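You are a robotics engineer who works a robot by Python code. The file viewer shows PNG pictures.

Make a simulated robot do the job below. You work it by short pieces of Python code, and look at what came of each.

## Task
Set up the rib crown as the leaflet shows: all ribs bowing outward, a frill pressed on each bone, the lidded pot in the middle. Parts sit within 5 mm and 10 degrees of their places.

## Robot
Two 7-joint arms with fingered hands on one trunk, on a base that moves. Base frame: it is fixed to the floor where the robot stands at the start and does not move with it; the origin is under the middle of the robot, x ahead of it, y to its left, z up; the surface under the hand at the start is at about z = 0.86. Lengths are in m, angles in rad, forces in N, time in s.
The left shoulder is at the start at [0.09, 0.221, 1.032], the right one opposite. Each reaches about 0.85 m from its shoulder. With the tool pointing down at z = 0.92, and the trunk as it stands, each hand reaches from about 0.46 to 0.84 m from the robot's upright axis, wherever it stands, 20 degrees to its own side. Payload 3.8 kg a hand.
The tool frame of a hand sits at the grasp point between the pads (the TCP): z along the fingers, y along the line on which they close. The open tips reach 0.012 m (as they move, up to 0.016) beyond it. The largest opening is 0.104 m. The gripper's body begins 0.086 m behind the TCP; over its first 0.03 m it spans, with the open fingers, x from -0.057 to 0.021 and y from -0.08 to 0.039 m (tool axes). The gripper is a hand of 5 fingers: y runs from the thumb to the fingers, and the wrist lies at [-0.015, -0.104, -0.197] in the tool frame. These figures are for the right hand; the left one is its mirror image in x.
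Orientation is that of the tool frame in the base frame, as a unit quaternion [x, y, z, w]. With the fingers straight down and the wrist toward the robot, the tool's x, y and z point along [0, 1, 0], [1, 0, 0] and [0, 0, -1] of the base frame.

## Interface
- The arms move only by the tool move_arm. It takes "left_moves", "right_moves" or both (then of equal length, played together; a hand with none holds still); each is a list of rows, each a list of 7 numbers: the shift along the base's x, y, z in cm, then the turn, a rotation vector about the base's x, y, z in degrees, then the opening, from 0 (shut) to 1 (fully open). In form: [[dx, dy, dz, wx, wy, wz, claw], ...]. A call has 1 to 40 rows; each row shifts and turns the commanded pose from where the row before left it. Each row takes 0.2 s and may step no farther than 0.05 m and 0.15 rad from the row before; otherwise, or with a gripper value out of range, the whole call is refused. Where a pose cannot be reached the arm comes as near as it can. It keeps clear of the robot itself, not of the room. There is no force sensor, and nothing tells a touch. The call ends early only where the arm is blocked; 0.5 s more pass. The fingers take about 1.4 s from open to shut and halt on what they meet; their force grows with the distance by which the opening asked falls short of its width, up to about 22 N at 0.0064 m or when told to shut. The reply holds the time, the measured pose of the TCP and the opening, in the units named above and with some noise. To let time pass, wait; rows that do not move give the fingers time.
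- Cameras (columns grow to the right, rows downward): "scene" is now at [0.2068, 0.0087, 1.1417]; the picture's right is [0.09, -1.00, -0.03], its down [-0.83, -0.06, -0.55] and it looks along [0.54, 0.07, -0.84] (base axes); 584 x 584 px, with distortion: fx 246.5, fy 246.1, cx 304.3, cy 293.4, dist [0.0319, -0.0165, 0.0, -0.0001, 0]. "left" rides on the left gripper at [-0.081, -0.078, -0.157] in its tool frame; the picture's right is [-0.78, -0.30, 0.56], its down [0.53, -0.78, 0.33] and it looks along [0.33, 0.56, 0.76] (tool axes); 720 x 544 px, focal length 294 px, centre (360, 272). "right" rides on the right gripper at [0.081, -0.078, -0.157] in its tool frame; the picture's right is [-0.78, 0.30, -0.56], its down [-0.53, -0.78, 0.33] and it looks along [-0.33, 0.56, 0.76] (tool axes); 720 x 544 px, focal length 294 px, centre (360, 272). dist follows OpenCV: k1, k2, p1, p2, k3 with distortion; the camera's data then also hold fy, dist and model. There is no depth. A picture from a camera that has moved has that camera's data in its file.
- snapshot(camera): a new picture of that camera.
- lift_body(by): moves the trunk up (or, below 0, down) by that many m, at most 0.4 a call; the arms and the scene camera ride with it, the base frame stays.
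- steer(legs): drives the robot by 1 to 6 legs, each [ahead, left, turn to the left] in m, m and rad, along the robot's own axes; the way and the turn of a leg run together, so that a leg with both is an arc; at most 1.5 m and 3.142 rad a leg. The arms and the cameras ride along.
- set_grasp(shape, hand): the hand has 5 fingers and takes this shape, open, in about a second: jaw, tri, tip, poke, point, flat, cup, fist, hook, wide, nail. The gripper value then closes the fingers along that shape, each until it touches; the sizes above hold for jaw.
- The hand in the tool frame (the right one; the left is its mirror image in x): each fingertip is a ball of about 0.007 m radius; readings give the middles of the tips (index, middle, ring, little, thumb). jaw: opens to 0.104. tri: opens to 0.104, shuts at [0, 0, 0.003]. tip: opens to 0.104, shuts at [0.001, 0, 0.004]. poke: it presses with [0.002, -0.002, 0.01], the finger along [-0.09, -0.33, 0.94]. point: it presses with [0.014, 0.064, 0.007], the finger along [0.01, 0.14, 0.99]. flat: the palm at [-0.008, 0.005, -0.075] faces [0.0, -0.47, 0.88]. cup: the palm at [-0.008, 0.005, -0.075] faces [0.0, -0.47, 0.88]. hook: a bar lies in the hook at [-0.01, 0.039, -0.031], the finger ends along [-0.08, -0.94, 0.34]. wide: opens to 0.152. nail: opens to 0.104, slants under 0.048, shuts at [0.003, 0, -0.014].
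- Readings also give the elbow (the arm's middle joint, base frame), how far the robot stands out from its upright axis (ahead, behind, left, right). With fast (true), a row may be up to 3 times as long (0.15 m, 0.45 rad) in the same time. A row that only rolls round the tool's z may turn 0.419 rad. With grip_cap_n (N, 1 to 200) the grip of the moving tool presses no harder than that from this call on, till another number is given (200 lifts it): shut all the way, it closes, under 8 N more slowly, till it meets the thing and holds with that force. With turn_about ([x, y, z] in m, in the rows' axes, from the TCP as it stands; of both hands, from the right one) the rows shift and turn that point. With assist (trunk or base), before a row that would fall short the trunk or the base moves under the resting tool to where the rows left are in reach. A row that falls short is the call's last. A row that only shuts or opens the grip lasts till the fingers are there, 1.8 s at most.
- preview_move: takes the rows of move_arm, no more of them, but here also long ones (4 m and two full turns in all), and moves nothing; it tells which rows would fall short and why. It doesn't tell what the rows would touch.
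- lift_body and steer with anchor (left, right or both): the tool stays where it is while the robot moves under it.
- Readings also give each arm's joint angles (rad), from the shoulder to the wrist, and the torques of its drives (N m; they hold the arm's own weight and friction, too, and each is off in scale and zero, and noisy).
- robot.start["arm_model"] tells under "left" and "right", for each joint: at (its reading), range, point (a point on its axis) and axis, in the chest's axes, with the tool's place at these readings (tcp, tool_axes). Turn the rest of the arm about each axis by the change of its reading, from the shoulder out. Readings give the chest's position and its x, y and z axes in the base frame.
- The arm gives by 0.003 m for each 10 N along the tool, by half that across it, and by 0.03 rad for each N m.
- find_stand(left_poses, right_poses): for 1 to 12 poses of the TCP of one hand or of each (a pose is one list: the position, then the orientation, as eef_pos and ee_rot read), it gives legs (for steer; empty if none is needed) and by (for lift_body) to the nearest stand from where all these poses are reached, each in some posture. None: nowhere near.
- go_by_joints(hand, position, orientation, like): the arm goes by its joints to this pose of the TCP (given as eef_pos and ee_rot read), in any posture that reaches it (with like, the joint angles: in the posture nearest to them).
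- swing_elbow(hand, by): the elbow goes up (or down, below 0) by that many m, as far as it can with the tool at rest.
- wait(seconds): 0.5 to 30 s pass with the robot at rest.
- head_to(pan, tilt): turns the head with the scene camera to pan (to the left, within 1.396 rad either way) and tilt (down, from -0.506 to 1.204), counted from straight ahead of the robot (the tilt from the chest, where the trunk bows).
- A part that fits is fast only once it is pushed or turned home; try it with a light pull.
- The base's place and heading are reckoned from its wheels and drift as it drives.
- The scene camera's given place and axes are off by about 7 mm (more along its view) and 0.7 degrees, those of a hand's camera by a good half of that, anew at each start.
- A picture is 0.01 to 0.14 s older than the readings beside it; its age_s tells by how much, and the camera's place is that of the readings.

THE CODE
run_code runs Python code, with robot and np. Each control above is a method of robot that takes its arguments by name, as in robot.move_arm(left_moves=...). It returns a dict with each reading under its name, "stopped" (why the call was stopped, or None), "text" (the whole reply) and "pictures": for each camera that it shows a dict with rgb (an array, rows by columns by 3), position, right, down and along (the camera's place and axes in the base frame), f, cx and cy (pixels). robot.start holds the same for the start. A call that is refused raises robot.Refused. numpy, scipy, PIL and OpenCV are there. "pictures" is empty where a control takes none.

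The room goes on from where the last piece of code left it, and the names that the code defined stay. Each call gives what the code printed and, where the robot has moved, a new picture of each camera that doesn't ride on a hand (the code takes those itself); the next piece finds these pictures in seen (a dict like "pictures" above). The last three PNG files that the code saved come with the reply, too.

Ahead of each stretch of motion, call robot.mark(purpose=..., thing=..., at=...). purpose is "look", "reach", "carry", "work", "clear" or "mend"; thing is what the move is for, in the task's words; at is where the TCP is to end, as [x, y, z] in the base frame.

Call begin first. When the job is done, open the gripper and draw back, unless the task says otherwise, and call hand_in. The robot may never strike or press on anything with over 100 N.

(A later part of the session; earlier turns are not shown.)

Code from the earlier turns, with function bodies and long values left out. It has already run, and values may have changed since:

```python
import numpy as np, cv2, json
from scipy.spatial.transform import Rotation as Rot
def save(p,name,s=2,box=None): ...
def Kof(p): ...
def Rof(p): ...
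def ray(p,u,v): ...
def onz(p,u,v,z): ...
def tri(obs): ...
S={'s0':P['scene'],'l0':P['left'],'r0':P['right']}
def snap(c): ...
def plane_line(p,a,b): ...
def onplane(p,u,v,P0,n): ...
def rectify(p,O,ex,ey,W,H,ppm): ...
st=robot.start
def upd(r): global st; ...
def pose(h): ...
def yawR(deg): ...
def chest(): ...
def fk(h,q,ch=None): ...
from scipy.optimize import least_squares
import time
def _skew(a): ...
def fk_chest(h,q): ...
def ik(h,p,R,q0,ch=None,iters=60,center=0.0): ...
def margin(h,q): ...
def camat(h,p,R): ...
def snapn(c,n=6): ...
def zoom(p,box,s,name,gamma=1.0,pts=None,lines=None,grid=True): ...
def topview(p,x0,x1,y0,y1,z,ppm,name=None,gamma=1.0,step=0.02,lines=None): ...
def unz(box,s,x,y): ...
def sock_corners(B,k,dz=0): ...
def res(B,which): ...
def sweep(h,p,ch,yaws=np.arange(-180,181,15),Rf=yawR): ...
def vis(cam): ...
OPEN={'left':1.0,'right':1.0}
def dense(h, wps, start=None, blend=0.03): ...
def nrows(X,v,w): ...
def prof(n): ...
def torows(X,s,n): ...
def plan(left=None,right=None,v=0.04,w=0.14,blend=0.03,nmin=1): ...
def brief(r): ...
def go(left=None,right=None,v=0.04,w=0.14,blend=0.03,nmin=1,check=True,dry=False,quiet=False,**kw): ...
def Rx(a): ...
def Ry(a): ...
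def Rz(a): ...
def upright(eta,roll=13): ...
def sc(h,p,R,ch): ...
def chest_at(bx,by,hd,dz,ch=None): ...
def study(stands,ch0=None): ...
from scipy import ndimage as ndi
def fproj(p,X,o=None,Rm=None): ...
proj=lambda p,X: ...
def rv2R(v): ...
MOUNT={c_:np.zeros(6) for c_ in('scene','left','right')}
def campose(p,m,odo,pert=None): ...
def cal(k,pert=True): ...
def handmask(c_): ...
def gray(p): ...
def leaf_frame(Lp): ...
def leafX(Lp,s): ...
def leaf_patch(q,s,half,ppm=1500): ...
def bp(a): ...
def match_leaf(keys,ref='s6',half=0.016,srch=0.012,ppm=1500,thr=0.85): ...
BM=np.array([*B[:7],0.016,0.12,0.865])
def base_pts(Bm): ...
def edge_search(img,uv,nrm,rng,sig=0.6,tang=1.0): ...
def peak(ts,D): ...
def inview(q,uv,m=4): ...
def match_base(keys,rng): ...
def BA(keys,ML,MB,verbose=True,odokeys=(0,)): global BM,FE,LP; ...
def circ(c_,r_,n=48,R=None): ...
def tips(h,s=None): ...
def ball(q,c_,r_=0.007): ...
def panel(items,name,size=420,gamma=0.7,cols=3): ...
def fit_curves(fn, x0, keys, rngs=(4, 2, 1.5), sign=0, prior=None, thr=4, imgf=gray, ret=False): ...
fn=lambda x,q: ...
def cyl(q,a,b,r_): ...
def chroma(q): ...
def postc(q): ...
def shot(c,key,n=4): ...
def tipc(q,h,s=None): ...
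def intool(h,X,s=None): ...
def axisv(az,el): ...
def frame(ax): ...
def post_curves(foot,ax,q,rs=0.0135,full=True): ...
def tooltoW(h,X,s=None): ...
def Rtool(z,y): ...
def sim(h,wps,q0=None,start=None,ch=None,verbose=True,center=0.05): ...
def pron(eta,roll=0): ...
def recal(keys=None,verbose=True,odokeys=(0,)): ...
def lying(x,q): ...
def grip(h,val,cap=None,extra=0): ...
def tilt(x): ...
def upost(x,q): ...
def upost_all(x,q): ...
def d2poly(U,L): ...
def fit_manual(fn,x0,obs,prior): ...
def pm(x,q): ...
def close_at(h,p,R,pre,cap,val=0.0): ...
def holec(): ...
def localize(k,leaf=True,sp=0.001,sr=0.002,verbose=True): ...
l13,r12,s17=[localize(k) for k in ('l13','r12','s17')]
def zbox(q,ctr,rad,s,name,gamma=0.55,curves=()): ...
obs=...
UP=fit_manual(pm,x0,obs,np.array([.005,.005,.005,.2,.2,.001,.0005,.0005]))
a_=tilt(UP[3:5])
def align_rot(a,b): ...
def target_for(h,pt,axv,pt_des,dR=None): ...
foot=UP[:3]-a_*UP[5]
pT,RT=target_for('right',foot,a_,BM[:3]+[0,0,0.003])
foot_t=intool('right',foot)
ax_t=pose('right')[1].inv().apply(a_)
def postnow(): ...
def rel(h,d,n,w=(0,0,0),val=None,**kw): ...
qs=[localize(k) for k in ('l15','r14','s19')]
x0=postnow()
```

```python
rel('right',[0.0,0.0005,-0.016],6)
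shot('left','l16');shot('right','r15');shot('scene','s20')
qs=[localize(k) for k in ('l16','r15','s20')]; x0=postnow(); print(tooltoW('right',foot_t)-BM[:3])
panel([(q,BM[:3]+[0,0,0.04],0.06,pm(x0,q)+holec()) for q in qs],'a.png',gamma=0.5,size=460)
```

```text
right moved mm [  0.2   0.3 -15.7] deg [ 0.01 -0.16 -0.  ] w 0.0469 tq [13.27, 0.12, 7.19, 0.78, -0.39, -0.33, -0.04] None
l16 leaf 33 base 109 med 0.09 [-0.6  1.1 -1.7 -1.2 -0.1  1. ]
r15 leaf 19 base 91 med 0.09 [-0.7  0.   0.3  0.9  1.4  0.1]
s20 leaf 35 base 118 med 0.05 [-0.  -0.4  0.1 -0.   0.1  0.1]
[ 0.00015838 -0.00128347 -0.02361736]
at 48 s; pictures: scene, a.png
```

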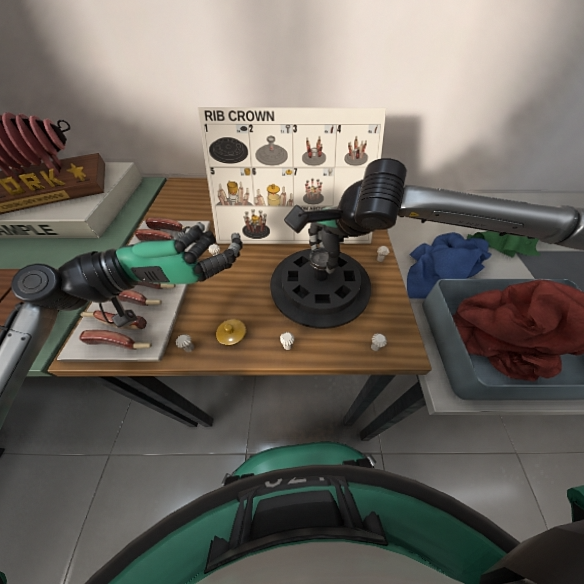

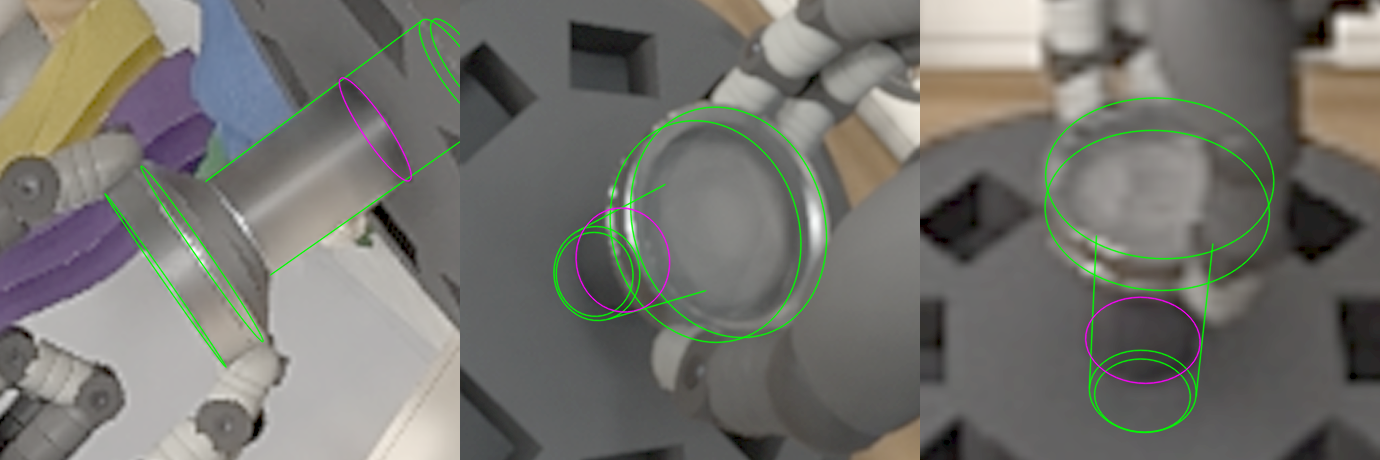

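```python
def force(h,tq0):
    q=np.array(st[h+'_joint angles']); p,R,pts,axs=fk(h,q); J=np.cross(axs,p-pts); d=np.array(st[h+'_joint torques'])-tq0
    W=np.array([1,1,1,1,2,2,0.1]); return -np.linalg.lstsq(J*W[:,None],d*W,rcond=None)[0]
tq0=np.array([14.2,0.1,8.36,1.03,-0.72,-0.66,0.04]); print(force('right',tq0).round(1))
rel('right',[0,0,-0.005],3); print('force on hand',force('right',tq0).round(1))
shot('left','l17');shot('right','r16')
qs=[localize(k) for k in ('l17','r16')]; x0=postnow(); print(tooltoW('right',foot_t)-BM[:3])
panel([(q,BM[:3]+[0,0,0.04],0.06,pm(x0,q)+holec()) for q in qs],'a.png',gamma=0.5,size=600)
```

```text
[0.7 0.4 2.1]
right moved mm [0.4 0.7 1.6] deg [-0.05 -0.41  0.16] w 0.0468 tq [9.47, 1.27, 4.16, -0.08, -0.2, 0.18, -0.09] None
force on hand [-0.6  1.2 10.3]
l17 leaf 33 base 109 med 0.08 [-1.8  1.5 -3.5 -1.9  0.2 -0.9]
r16 leaf 19 base 89 med 0.09 [-0.8  0.3  0.2  1.5  1.1 -0.2]
[ 0.00115282 -0.00065547 -0.02203415]
at 49 s; pictures: scene, a.png
```

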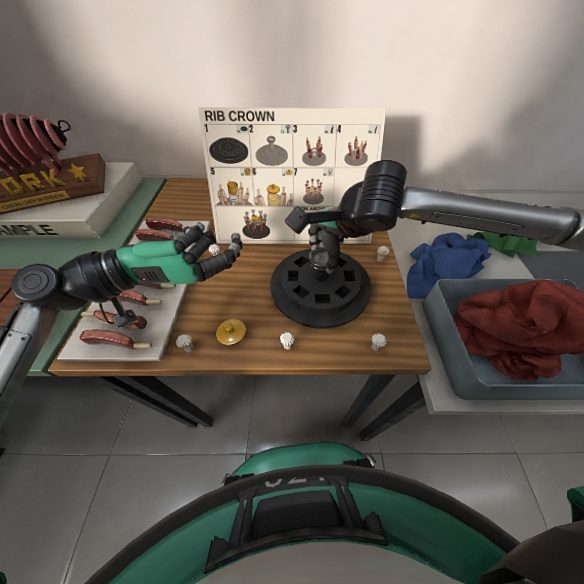

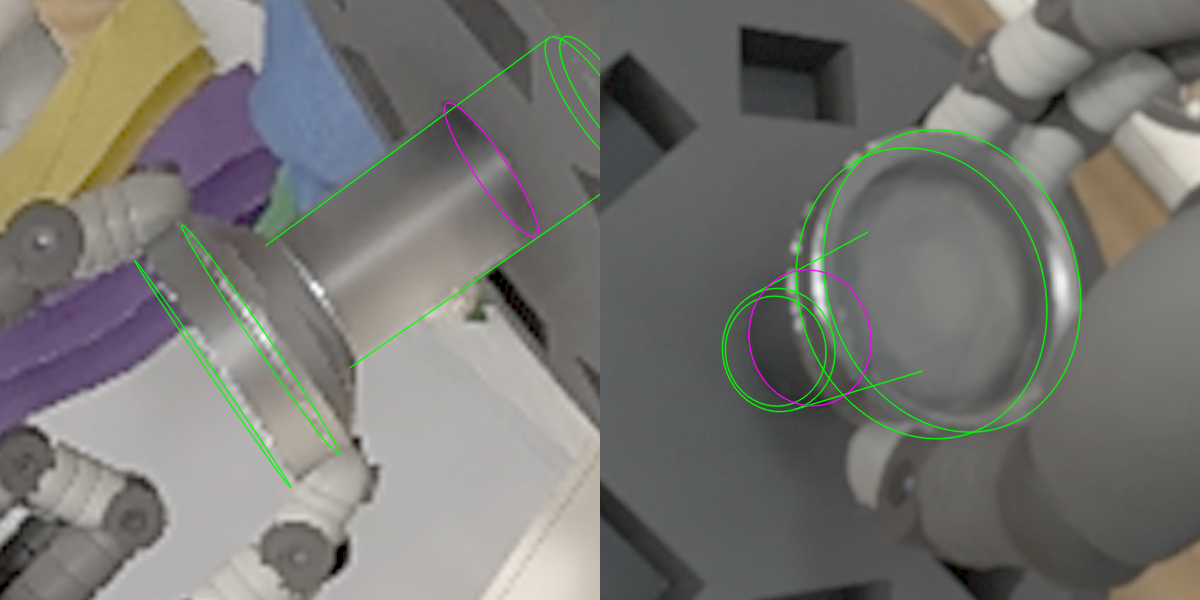

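```python
for k in ('l15','l16','l17','r14','r15','r16'):
    s=S[k]['st']; print(k,S[k]['position'].round(4),cal(k)['position'].round(4),s['left_eef_pos'],s['right_eef_pos'],s['chest position'],s['chest axes'][0],s['t'])
print(st['text'])
```

```text
l15 [0.2765 0.2178 0.9582] [0.2742 0.2188 0.9574] [0.3627, 0.0638, 1.0402] [0.3735, -0.1319, 0.9682] [-0.1146, -0.0272, 1.2025] [0.9955, -0.0292, -0.0898] 46.0
l16 [0.2762 0.2179 0.9583] [0.2738 0.219  0.9575] [0.3622, 0.064, 1.0404] [0.3737, -0.1316, 0.9525] [-0.1152, -0.027, 1.2026] [0.9956, -0.0292, -0.0893] 47.7
l17 [0.2769 0.2176 0.9602] [0.2732 0.2191 0.9576] [0.3615, 0.0641, 1.0397] [0.3741, -0.1309, 0.9541] [-0.1161, -0.0272, 1.2027] [0.9956, -0.0292, -0.0885] 48.7
r14 [ 0.282  -0.0695  1.1261] [ 0.2786 -0.0663  1.1264] [0.3627, 0.0638, 1.0402] [0.3735, -0.1319, 0.9682] [-0.1146, -0.0272, 1.2025] [0.9955, -0.0292, -0.0898] 46.0
r15 [ 0.2819 -0.0679  1.1107] [ 0.2781 -0.0643  1.1115] [0.3622, 0.064, 1.0404] [0.3737, -0.1316, 0.9525] [-0.1152, -0.027, 1.2026] [0.9956, -0.0292, -0.0893] 47.7
r16 [ 0.281  -0.0685  1.1097] [ 0.277  -0.0647  1.1104] [0.3615, 0.0641, 1.0397] [0.3741, -0.1309, 0.9541] [-0.1161, -0.0272, 1.2027] [0.9956, -0.0292, -0.0885] 48.7
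t: 48.7
left_eef_pos: [0.3615, 0.0641, 1.0397]
left_ee_rot: [0.674, -0.212, 0.676, 0.209]
left_grip_width: 0.0625
left_shape: tri
left_fingertips: [[-0.0091, 0.0391, 0.0044], [0.0081, 0.0373, 0.0037], [0.0249, -0.0075, -0.0558], [0.0357, -0.0089, -0.0614], [-0.0002, -0.0394, 0.0032]]
left_joint angles: [0.066, 0.665, -0.063, 2.091, 1.986, -0.894, -2.697]
left_joint torques: [5.01, 4.68, 4.2, 3.77, 1.29, 0.7, 0.16]
left_elbow: [-0.0379, 0.3692, 0.9669]
right_eef_pos: [0.3741, -0.1309, 0.9541]
right_ee_rot: [0.64, 0.768, 0.013, 0.0]
right_grip_width: 0.0468
right_shape: tri
right_fingertips: [[0.0088, 0.0299, 0.0038], [-0.009, 0.0285, 0.004], [-0.0248, -0.0052, -0.066], [-0.037, -0.0043, -0.0709], [0.0003, -0.0343, 0.0021]]
right_joint angles: [1.389, 0.866, -1.436, 2.082, -2.327, 1.232, -2.047]
right_joint torques: [9.47, 1.27, 4.16, -0.08, -0.2, 0.18, -0.09]
right_elbow: [0.1151, -0.4637, 1.1459]
right joints allow a turn about the tool's z of: [5.411, -0.698]
trunk travel left (down, up): [-0.273, 0.183]
robot x, y, heading: [-0.1133, -0.028, -0.031]
stands out: [0.553, 0.367, 0.475, 0.489]
chest position: [-0.1161, -0.0272, 1.2027]
chest axes: [[0.9956, -0.0292, -0.0885], [0.0292, 0.9996, -0.0003], [0.0885, -0.0023, 0.9961]]
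head pan, tilt: [-0.099, 0.85]
at 49 s; pictures: none, as the robot has not moved
```

```python
rel('right',[0,0,0.009],3); print('force on hand',force('right',tq0).round(1))
shot('left','l18');shot('right','r17')
qs=[localize(k) for k in ('l18','r17')]
def vtcp(k):
    # tool pose from the localized hand camera
    q=cal(k); h=q['cam']; sg=-1 if h=='left' else 1
    Rc=CAMR[h]@rv2R(MOUNT[h][3:]); tc=np.array([sg*0.081,-0.078,-0.157])+CAMOFF[h]+CAMR[h]@MOUNT[h][:3]
    R=q['R']@Rc.T; return q['position']-R@tc,Rot.from_matrix(R)
CAMR={};CAMOFF={}
for h in ('left','right'):
    ks=[k for k in S if S[k]['cam']==h]; Rs_=Rot.concatenate([Rot.from_quat(S[k]['st'][h+'_ee_rot']).inv()*Rot.from_matrix(Rof(S[k])) for k in ks]); CAMR[h]=Rs_.mean().as_matrix()
    T=np.array([intool(h,S[k]['position'],S[k]['st']) for k in ks]); CAMOFF[h]=T.mean(0)-[(-1 if h=='left' else 1)*0.081,-0.078,-0.157]; print(h,T.mean(0).round(4),T.std(0).round(4))
for k in ('r12','r13','r14','r15','r16','r17'): print(k,vtcp(k)[0].round(4),S[k]['st']['right_eef_pos'])
q16=cal('l17'); ring=[circ([*BM[:2],z],0.029) for z in (0.9525,)]
panel([(cal(k),BM[:3]+[0,0,0.035],0.055,ring+holec()) for k in ('l16','l17','l18')],'a.png',gamma=0.5,size=470)
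```

```text
right moved mm [-0.5 -0.5  2.7] deg [ 0.05  0.41 -0.16] w 0.047 tq [14.94, -0.27, 8.27, 1.15, -0.66, -0.65, 0.0] None
force on hand [ 0.5 -0.1 -0.9]
l18 leaf 33 base 109 med 0.09 [-0.6  0.3 -1.8 -1.1  0.5 -1.6]
r17 leaf 19 base 93 med 0.08 [-1.4 -0.6 -1.  -0.   1.3 -0.5]
left [-0.0812 -0.0782 -0.1569] [0.0009 0.001  0.0011]
right [ 0.0806 -0.0774 -0.1573] [0.0006 0.0005 0.0005]
r12 [ 0.3711 -0.1272  0.9879] [0.3717, -0.1272, 0.988]
r13 [ 0.3723 -0.1306  0.9782] [0.3726, -0.1311, 0.9773]
r14 [ 0.3735 -0.132   0.9678] [0.3735, -0.1319, 0.9682]
r15 [ 0.3731 -0.1302  0.9531] [0.3737, -0.1316, 0.9525]
r16 [ 0.3732 -0.13    0.9525] [0.3741, -0.1309, 0.9541]
r17 [ 0.3732 -0.131   0.9561] [0.3736, -0.1314, 0.9568]
at 50 s; pictures: scene, a.png
```

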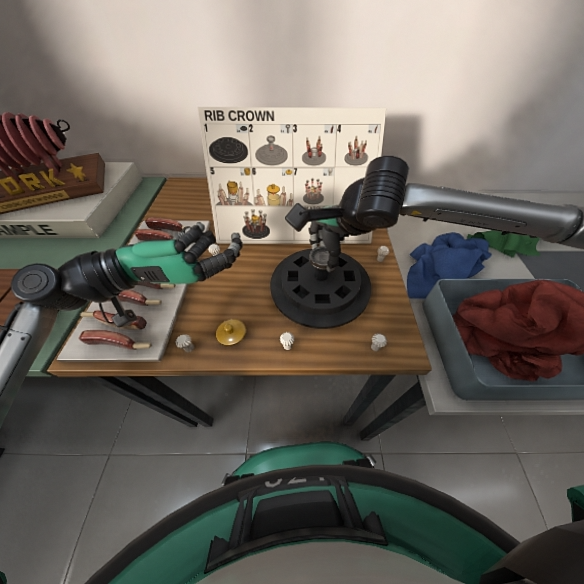

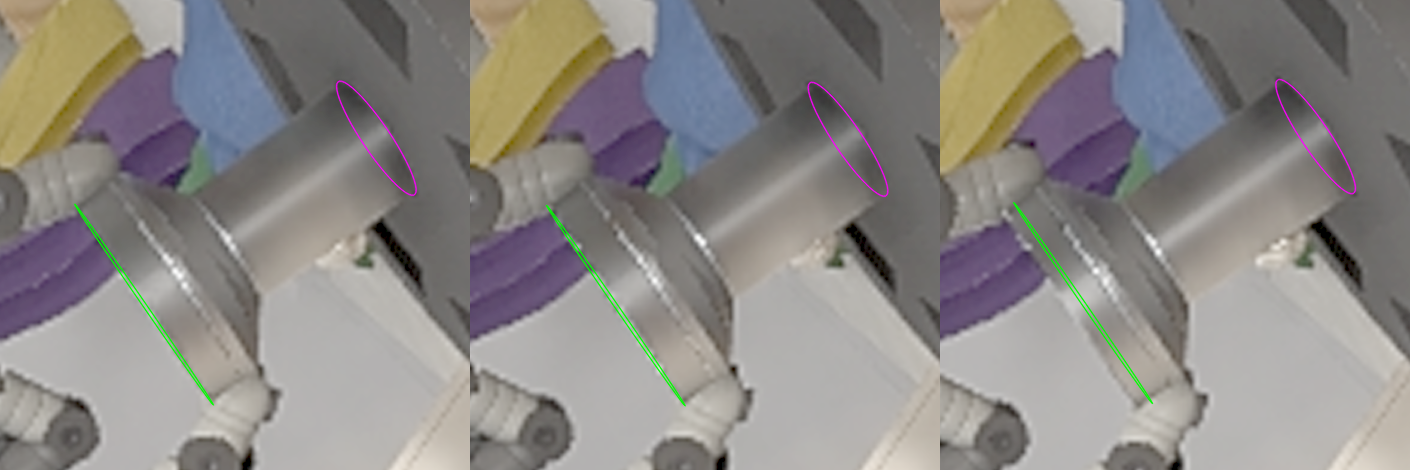

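```python
rel('right',[0,0,-0.0135],5,grip_cap_n=200); print('force on hand',force('right',tq0).round(1))
shot('left','l19');shot('right','r18')
qs=[localize(k) for k in ('l19','r18')]; print(vtcp('r18')[0].round(4),st['right_fingertips'])
panel([(cal(k),BM[:3]+[0,0,0.035],0.055,ring+holec()) for k in ('l17','l19')],'a.png',gamma=0.5,size=600)
```

```text
right moved mm [ 0.3  0.  -3. ] deg [ 0.2  -0.47 -0.  ] w 0.0447 tq [6.71, 0.62, 1.67, -0.76, 0.22, 0.38, -0.2] None
force on hand [-2.1 -0.3 17.1]
l19 leaf 33 base 110 med 0.08 [-1.7  0.2 -2.1 -0.7 -0.8 -1.4]
r18 leaf 19 base 90 med 0.09 [-0.2 -0.8 -0.5  1.3  1.5  1.1]
[ 0.3735 -0.1301  0.9525] [[0.0089, 0.0287, 0.0041], [-0.0081, 0.0275, 0.0039], [-0.0248, -0.0052, -0.066], [-0.037, -0.0043, -0.0709], [0.0003, -0.0343, 0.0021]]
at 51 s; pictures: scene, a.png
```

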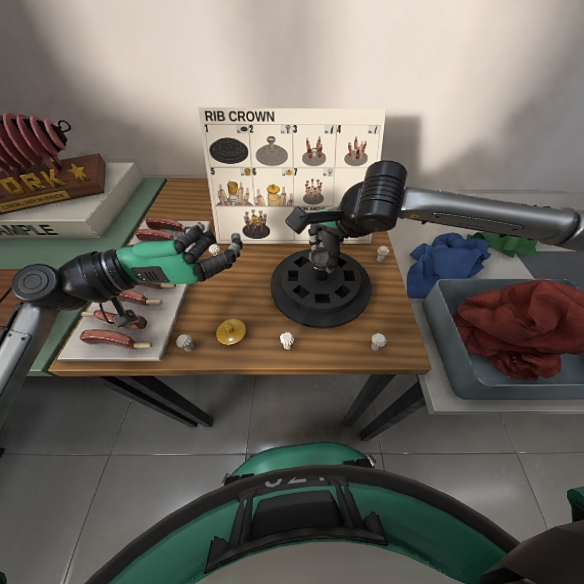

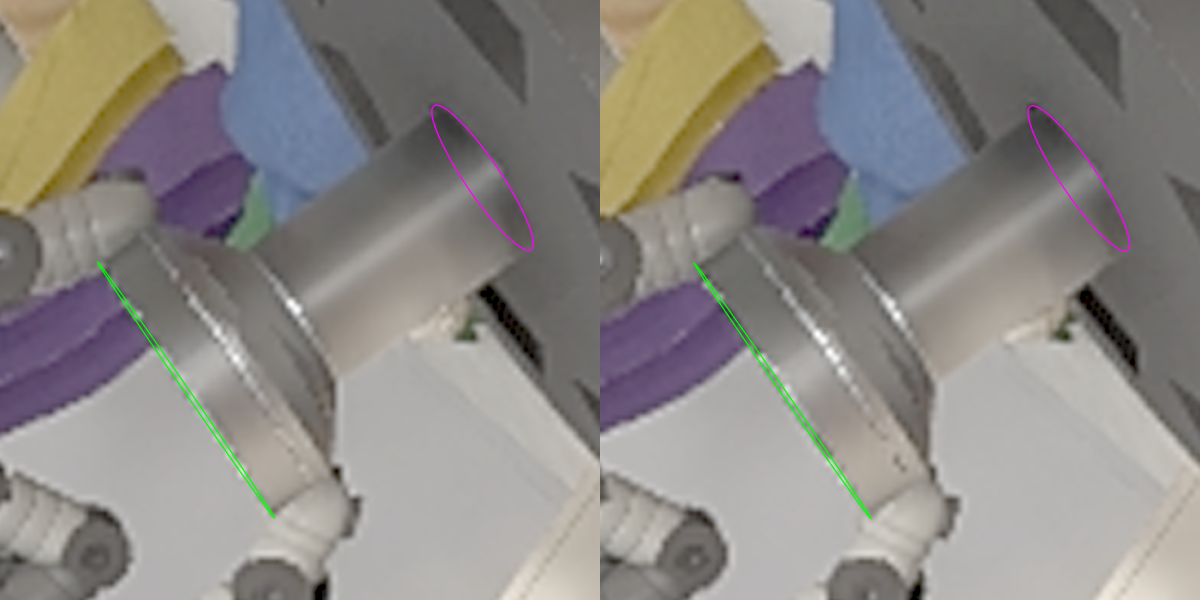

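```python
print('tray',tri([(cal('l1'),693/1.5,474/1.5),(cal('l2'),1099/2,960/2),(cal('l0'),932/2,481/2),(cal('l5'),693/1.5,387/1.5),(cal('r4'),745/2,393/2)]))
l0=cal('l0'); print(l0['position'])
topview(l0,0.37,0.45,0.18,0.35,0.8795,8000,'a.png',step=0.01)
zoom(cal('r5b'),(40,0,280,200),5,'b.png',0.8)
topview(cal('l5'),0.28,0.64,0.15,0.39,0.8795,3300,'c.png')
```

```text
tray (array([0.64297184, 0.14944825, 0.86609162]), [array([ 0.4, -0.1]), array([1.1, 0.7]), array([-0.5, -0. ]), array([-0.8, -0.6]), array([-0.7,  0.6])])
[0.40254145 0.1488369  1.27587354]
at 51 s; pictures: a.png, b.png, c.png
```

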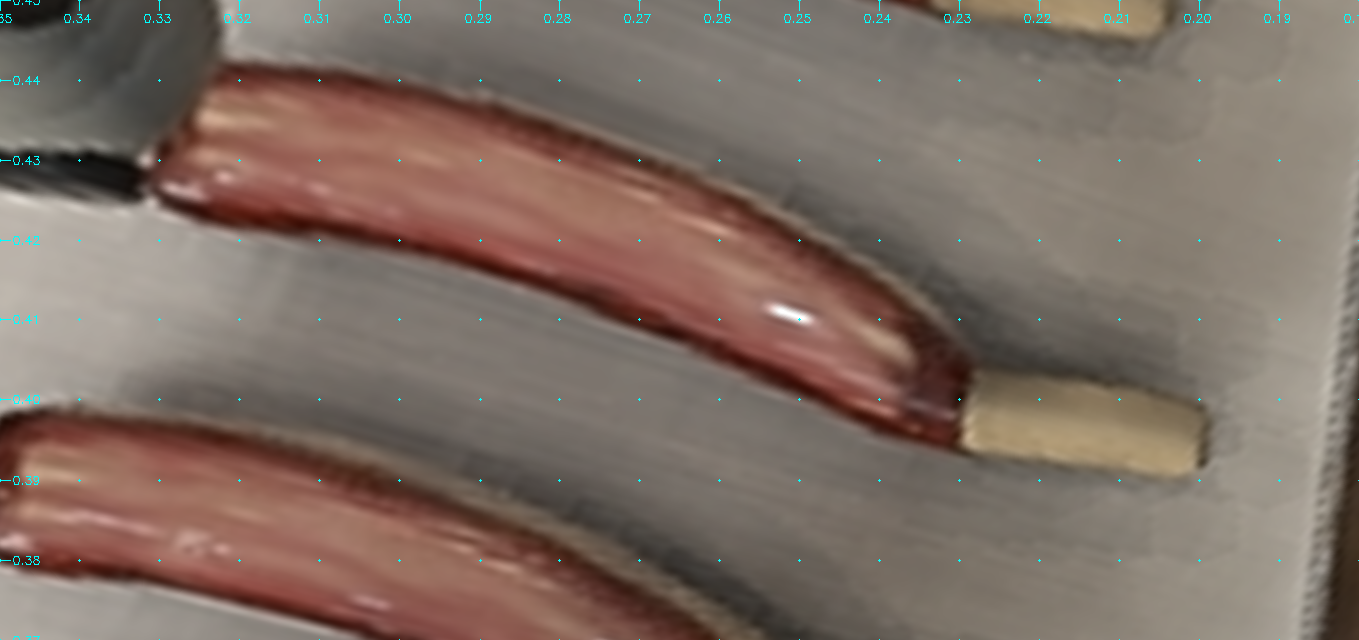

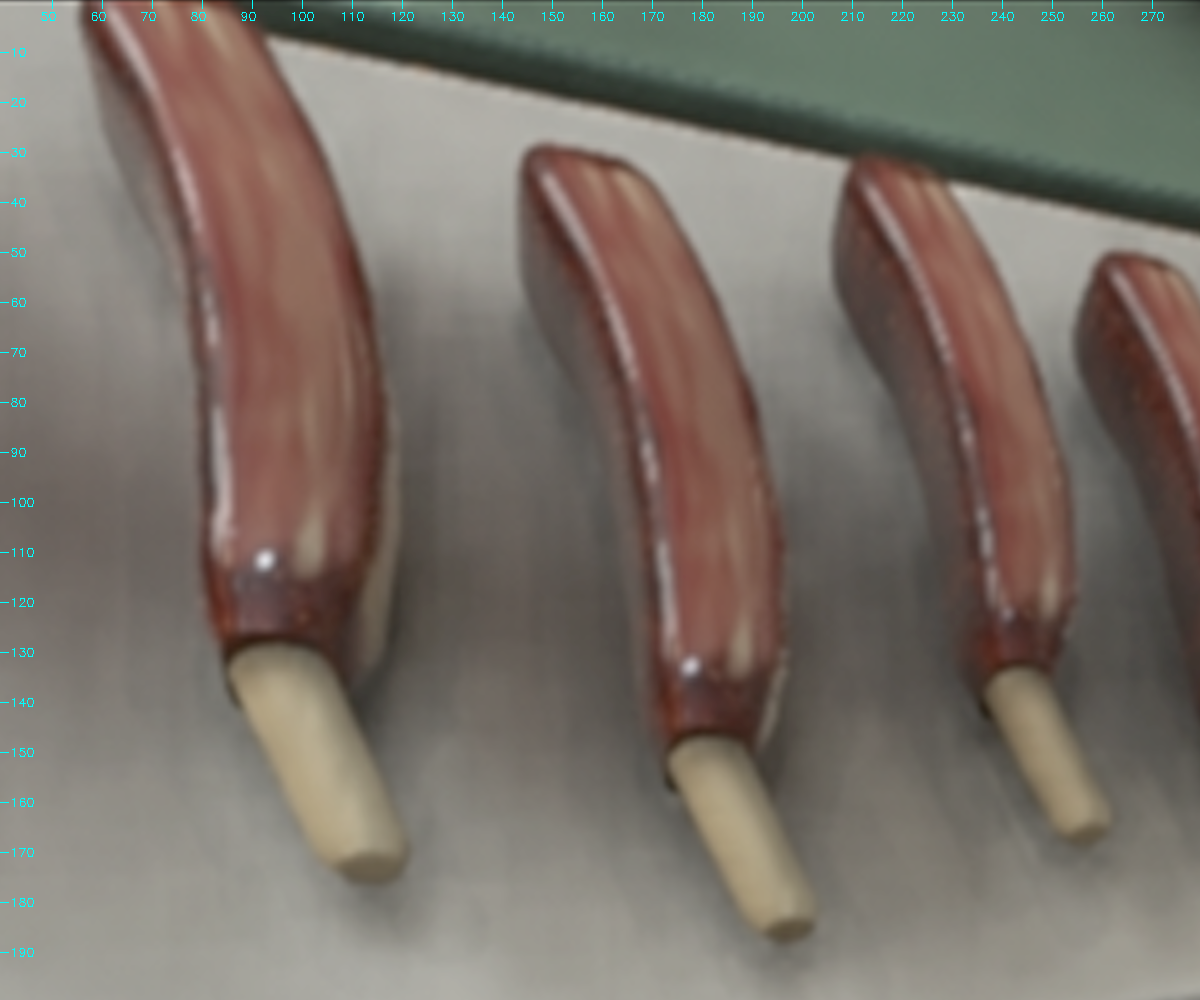

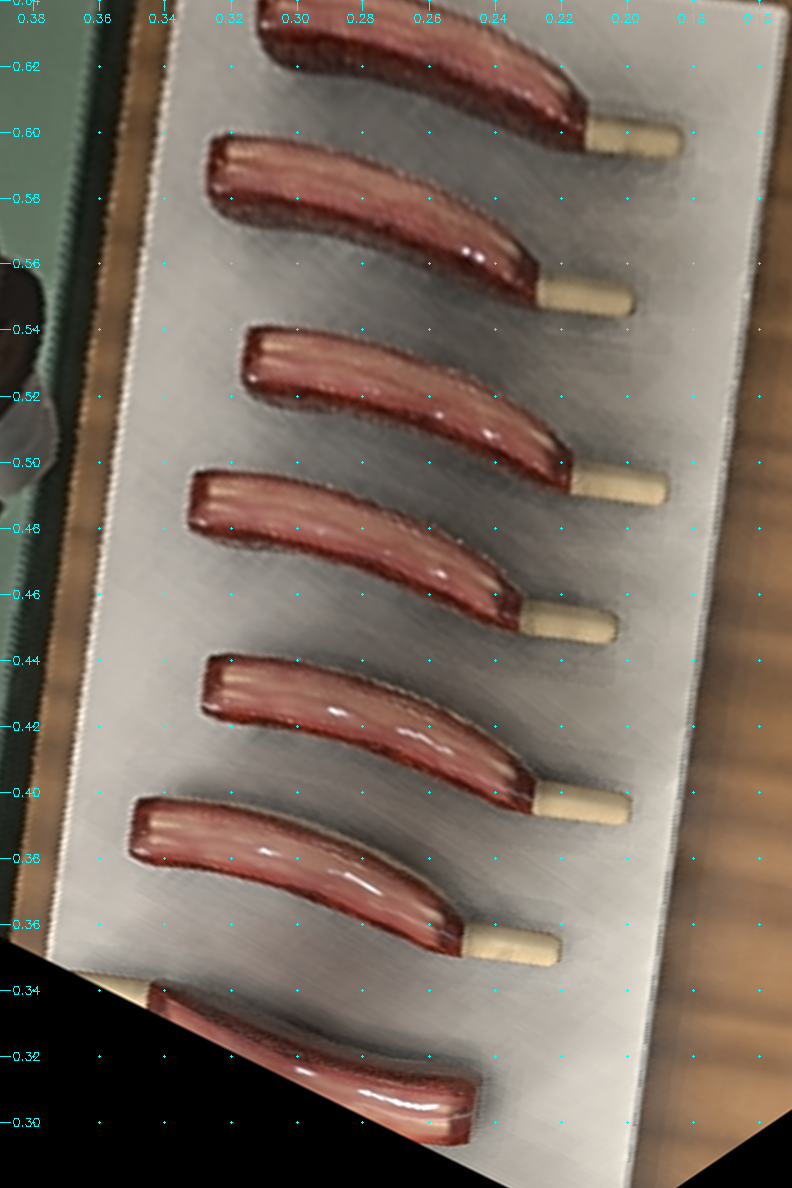

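```python
from scipy.interpolate import PchipInterpolator as PC
UK=np.array([0,0.03,0.15,0.3,0.5,0.7,0.85,0.93,1.0])
# shape vector (mm): Lmeat, rin[9], rout[9], w[9], bone b, rb_r, rb_t, Lbone
SH=np.r_[98,[-8.5,-10,-10,-9,-5,1.5,9,14,19],[8.5,10,10,11,15,21,26,28.5,30],[12.5,14,14,14,14,14,13.5,12.5,8],24.5,5.7,5.7,29.5].astype(float)
NS=28; _t=np.arange(NS)*2*np.pi/NS
_se=np.c_[np.sign(np.cos(_t))*abs(np.cos(_t))**0.5,np.sign(np.sin(_t))*abs(np.sin(_t))**0.5]
UM=np.r_[0,0.015,0.03,np.linspace(0.07,0.9,22),0.93,0.96,0.98,1.0]
def rib_mesh(sh):
    L=sh[0]; ri,ro,w_=[PC(UK,sh[1+9*i:10+9*i])(UM) for i in range(3)]
    M=np.stack([((ri+ro)/2)[:,None]+((ro-ri)/2)[:,None]*_se[:,0],w_[:,None]*_se[:,1],(UM*L)[:,None]+0*_se[:,0]],-1)
    b,a1,a2,Lb=sh[28:32]; ub=np.r_[np.linspace(0,Lb-4,8),Lb-2,Lb]; sc_=np.r_[np.ones(8),0.93,0.72]
    Bn=np.stack([b+a1*sc_[:,None]*np.cos(_t),a2*sc_[:,None]*np.sin(_t),(L+ub)[:,None]+0*_t],-1)
    return np.concatenate([M,Bn])/1000
NM=len(UM)
def feat(q):
    p=q.setdefault('_f',{})
    if 'f' not in p:
        a=np.log(q['rgb'].astype(np.float32)+12); p['f']=np.stack([20*a.mean(2),110*(a[...,0]-a[...,1]),80*(a[...,1]-a[...,2])],-1)
    return p['f']
def sil(q,V,groups,ss=4):
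    # V: (n,NS,3) world; returns indices (flat) of the vertices on the outline, their uv and outward normals
    uv=fproj(q,V); lo=np.floor(uv.reshape(-1,2).min(0))-6; sz=np.minimum((np.ceil(uv.reshape(-1,2).max(0))+6-lo)*ss,2500).astype(int)
    m=np.zeros((sz[1],sz[0]),np.uint8); U=((uv-lo)*ss)
    for i in groups:
        cv2.fillConvexPoly(m,cv2.convexHull(np.round(U[i:i+2].reshape(-1,2)*16).astype(np.int32)),1,8,4)
    d=cv2.distanceTransform(m,cv2.DIST_L2,5); sd=ndi.gaussian_filter(d-cv2.distanceTransform(1-m,cv2.DIST_L2,5),ss*0.8); gy,gx=np.gradient(sd)
    Uf=U.reshape(-1,2); ii=np.clip(np.round(Uf).astype(int),0,sz-1); dv=d[ii[:,1],ii[:,0]]; idx=np.where(dv<=1.5)[0]
    n=-np.c_[gx[ii[idx,1],ii[idx,0]],gy[ii[idx,1],ii[idx,0]]]; nn=np.linalg.norm(n,axis=1); n/=nn[:,None]+1e-9
    keep=[];seen_={}
    for j in np.argsort(dv[idx]):
        key=tuple(ii[idx[j]]//int(1.5*ss))
        if key not in seen_ and nn[j]>0.6: seen_[key]=1; keep.append(j)
    keep=np.array(keep,int); cs,_=cv2.findContours(m,cv2.RETR_EXTERNAL,cv2.CHAIN_APPROX_NONE)
    return idx[keep],uv.reshape(-1,2)[idx[keep]],n[keep],[c_[:,0]/ss+lo for c_ in cs]
def color_edges(q,uv,n,rng):
    F_=feat(q); D2=0
    for ch in range(F_.shape[2]):
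        ts,D=edge_search(np.ascontiguousarray(F_[...,ch]),uv,n,rng,sig=0.6,tang=0.7); D2=D2+D*D
    return peak(ts,np.sqrt(D2)*np.exp(-0.5*(ts/(1.3*rng))**2))
RG=[i for i in range(NM+9) if i!=NM-1]
def rib_R(yaw): # lying on the tray; yaw = heading of u
    u=np.array([np.cos(yaw),np.sin(yaw),0]); t=np.array([0,0,-1.]); return np.array([np.cross(t,u),t,u]).T
RIB0=[[0.282,0.357,-91],[0.304,0.247,92],[0.389,0.350,-93],[0.432,0.328,-95],[0.488,0.332,-93],[0.531,0.316,-94],[0.587,0.327,-94],[0.632,0.310,-94]]
RP=np.array([[a,b,np.radians(c_)] for a,b,c_ in RIB0]); ZR=0.880
def overlay(q,V,groups=None): return [c_ for c_ in sil(q,V,groups or RG)[3]]
def showribs(k,box,s,name):
    q=cal(k); M=rib_mesh(SH); zoom(q,box,s,name,0.8,lines=[c_ for x in RP for c_ in overlay(q,M@rib_R(x[2]).T+[x[0],x[1],ZR])])
showribs('s2',(240,200,470,400),5,'a.png'); showribs('l5',(380,270,660,544),4,'b.png')
```

```text
at 51 s; pictures: a.png, b.png
```

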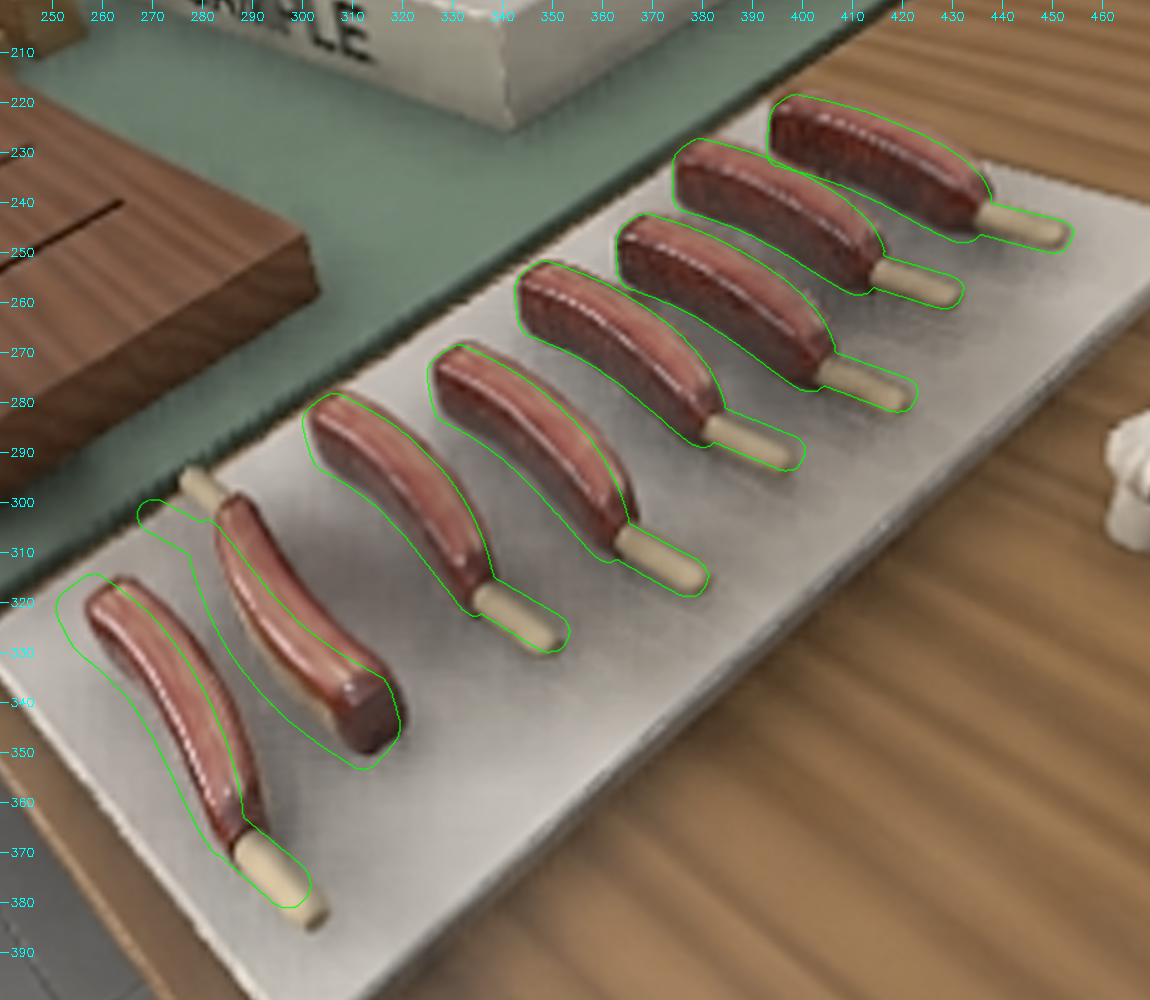

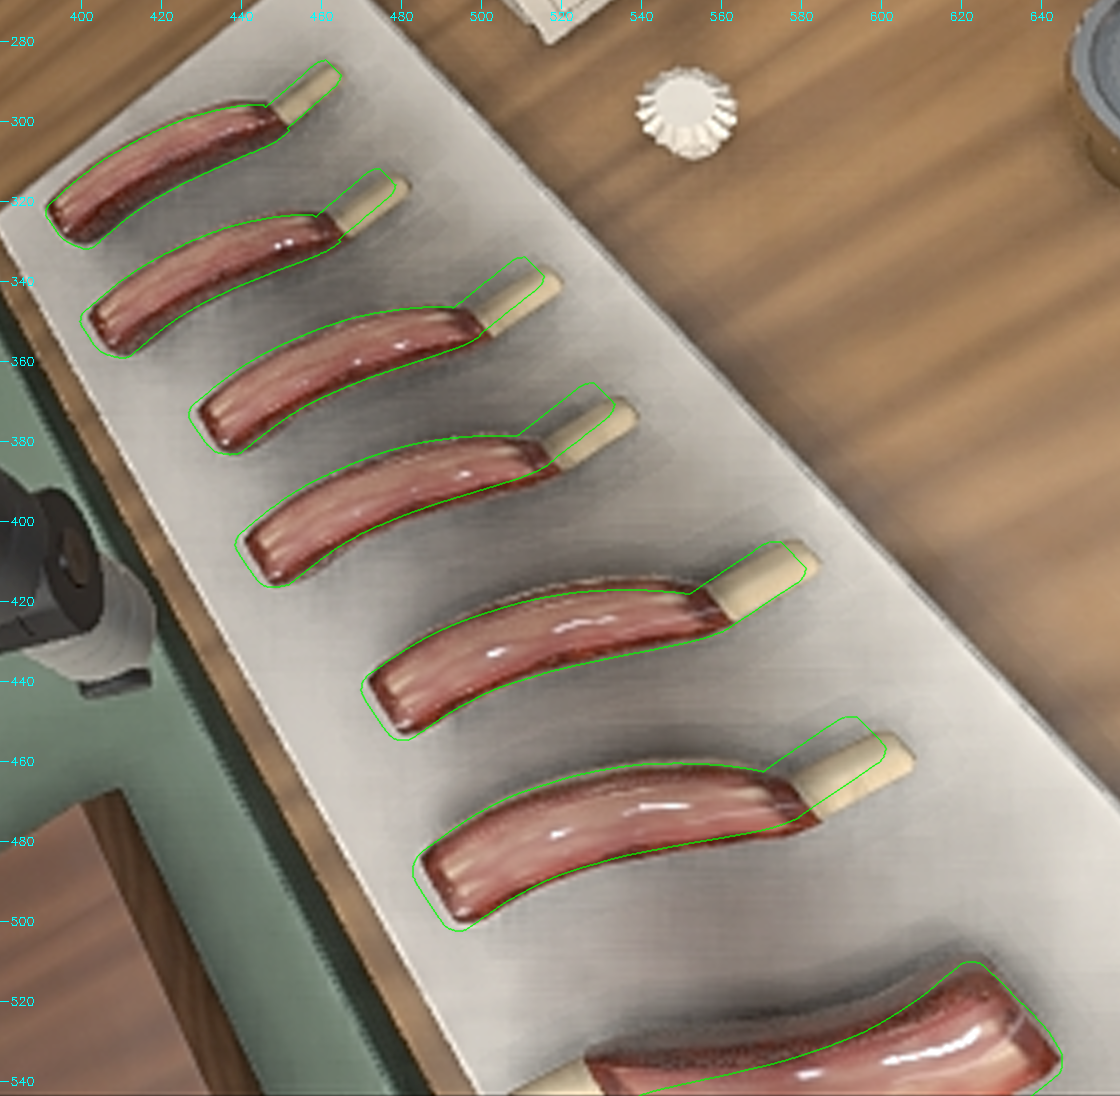

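```python
RP[0]=[0.284,0.350,np.radians(-92)]; RP[1]=[0.305,0.249,np.radians(86)]
RK=['l0','l5','l1','r3','r4','r5b','s0','s2','s6']
QS={k:cal(k) for k in RK}
SH0=SH.copy(); SHP=np.r_[2,[1.5]*27,1.5,.5,.5,1.5]
def fit_tray(rng,shape=True,ribs=range(8),QS=QS,thr=4):
    global SH,ZR
    M=rib_mesh(SH); obs=[]
    for i in ribs:
        V=M@rib_R(RP[i,2]).T+[RP[i,0],RP[i,1],ZR]
        for k,q in QS.items():
            c_=fproj(q,V[::6,0])
            if not inview(q,c_).any() or ((V[::6,0]-q['position'])@q['along']).min()<0.06: continue
            idx,uv,n,_=sil(q,V,RG); ok=inview(q,uv)
            if ok.sum()<5: continue
            idx,uv,n=idx[ok],uv[ok],n[ok]; t,g=color_edges(q,uv,n,rng); gd=g>thr; obs.append((i,q,idx[gd],uv[gd]+t[gd,None]*n[gd],n[gd],np.minimum(g[gd]/12,1)))
    ribs=list(ribs)
    def F(x):
        P_=x[:3*len(ribs)].reshape(-1,3); sh=x[3*len(ribs):-1] if shape else SH; zr=x[-1] if shape else ZR; Mf=(rib_mesh(sh) if shape else M).reshape(-1,3); o=[]
        for i,q,idx,U,n,w_ in obs:
            p_=P_[ribs.index(i)]; o.append(((fproj(q,Mf[idx]@rib_R(p_[2]).T+[p_[0],p_[1],zr])-U)*n).sum(1)*w_)
        if shape: o+=[0.5*(sh-SH0)/SHP,[5*(sh[1:4]+sh[10:13]).sum()],[3*(sh[2]+sh[11]-sh[3]-sh[12])]]
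        return np.concatenate(o)
    x0=np.r_[RP[ribs].ravel(),SH,ZR] if shape else RP[ribs].ravel()
    xs=np.r_[[1e-3,1e-3,1e-2]*len(ribs),np.ones(len(SH)),1e-3] if shape else np.array([1e-3,1e-3,1e-2]*len(ribs))
    f=least_squares(F,x0,x_scale=xs,loss='cauchy',f_scale=max(0.4,rng/4),max_nfev=15)
    RP[ribs]=f.x[:3*len(ribs)].reshape(-1,3)
    if shape: SH=f.x[3*len(ribs):-1]; ZR=f.x[-1]
    return np.median(abs(f.fun)),len(f.fun)
t0=time.time()
for rng,sh in ((5,False),(4,False),(3,False),(2.5,True),(2,True),(1.5,True)): print(fit_tray(rng,sh))
print(time.time()-t0); np.set_printoptions(suppress=True,linewidth=170)
print(SH[0].round(1),SH[1:10].round(1),SH[10:19].round(1),SH[19:28].round(1),SH[28:].round(1),ZR,sep='\n'); print(np.c_[RP[:,:2].round(4),np.degrees(RP[:,2]).round(1)])
showribs('s2',(240,200,470,400),5,'a.png'); showribs('l5',(380,270,660,544),4,'b.png'); showribs('r5b',(0,0,300,200),4.5,'c.png')
```

```text
(np.float64(0.6167046568696544), 6156)
(np.float64(0.5409091893593756), 6358)
(np.float64(0.48294887457887975), 6347)
(np.float64(0.21351224209828895), 6223)
(np.float64(0.1747271993392746), 6418)
(np.float64(0.14762374140298765), 6407)
11.345346927642822
99.6
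[-6.6 -7.9 -8.8 -8.4 -5.1  0.5  6.8 12.1 18.1]
[ 9.2 10.4 11.4 11.5 15.  19.9 24.5 26.8 28. ]
[10.9 13.2 14.5 13.8 14.4 14.9 13.6 10.2  7.9]
[23.   5.3  5.8 28.5]
0.8837652450387027
[[  0.2878   0.3446 -95.6   ]
 [  0.3046   0.2445  83.5   ]
 [  0.3911   0.3449 -96.9   ]
 [  0.4335   0.3237 -97.    ]
 [  0.4878   0.3275 -97.    ]
 [  0.53     0.3119 -97.2   ]
 [  0.586    0.3224 -96.9   ]
 [  0.6338   0.3078 -97.3   ]]
at 51 s; pictures: a.png, b.png, c.png
```

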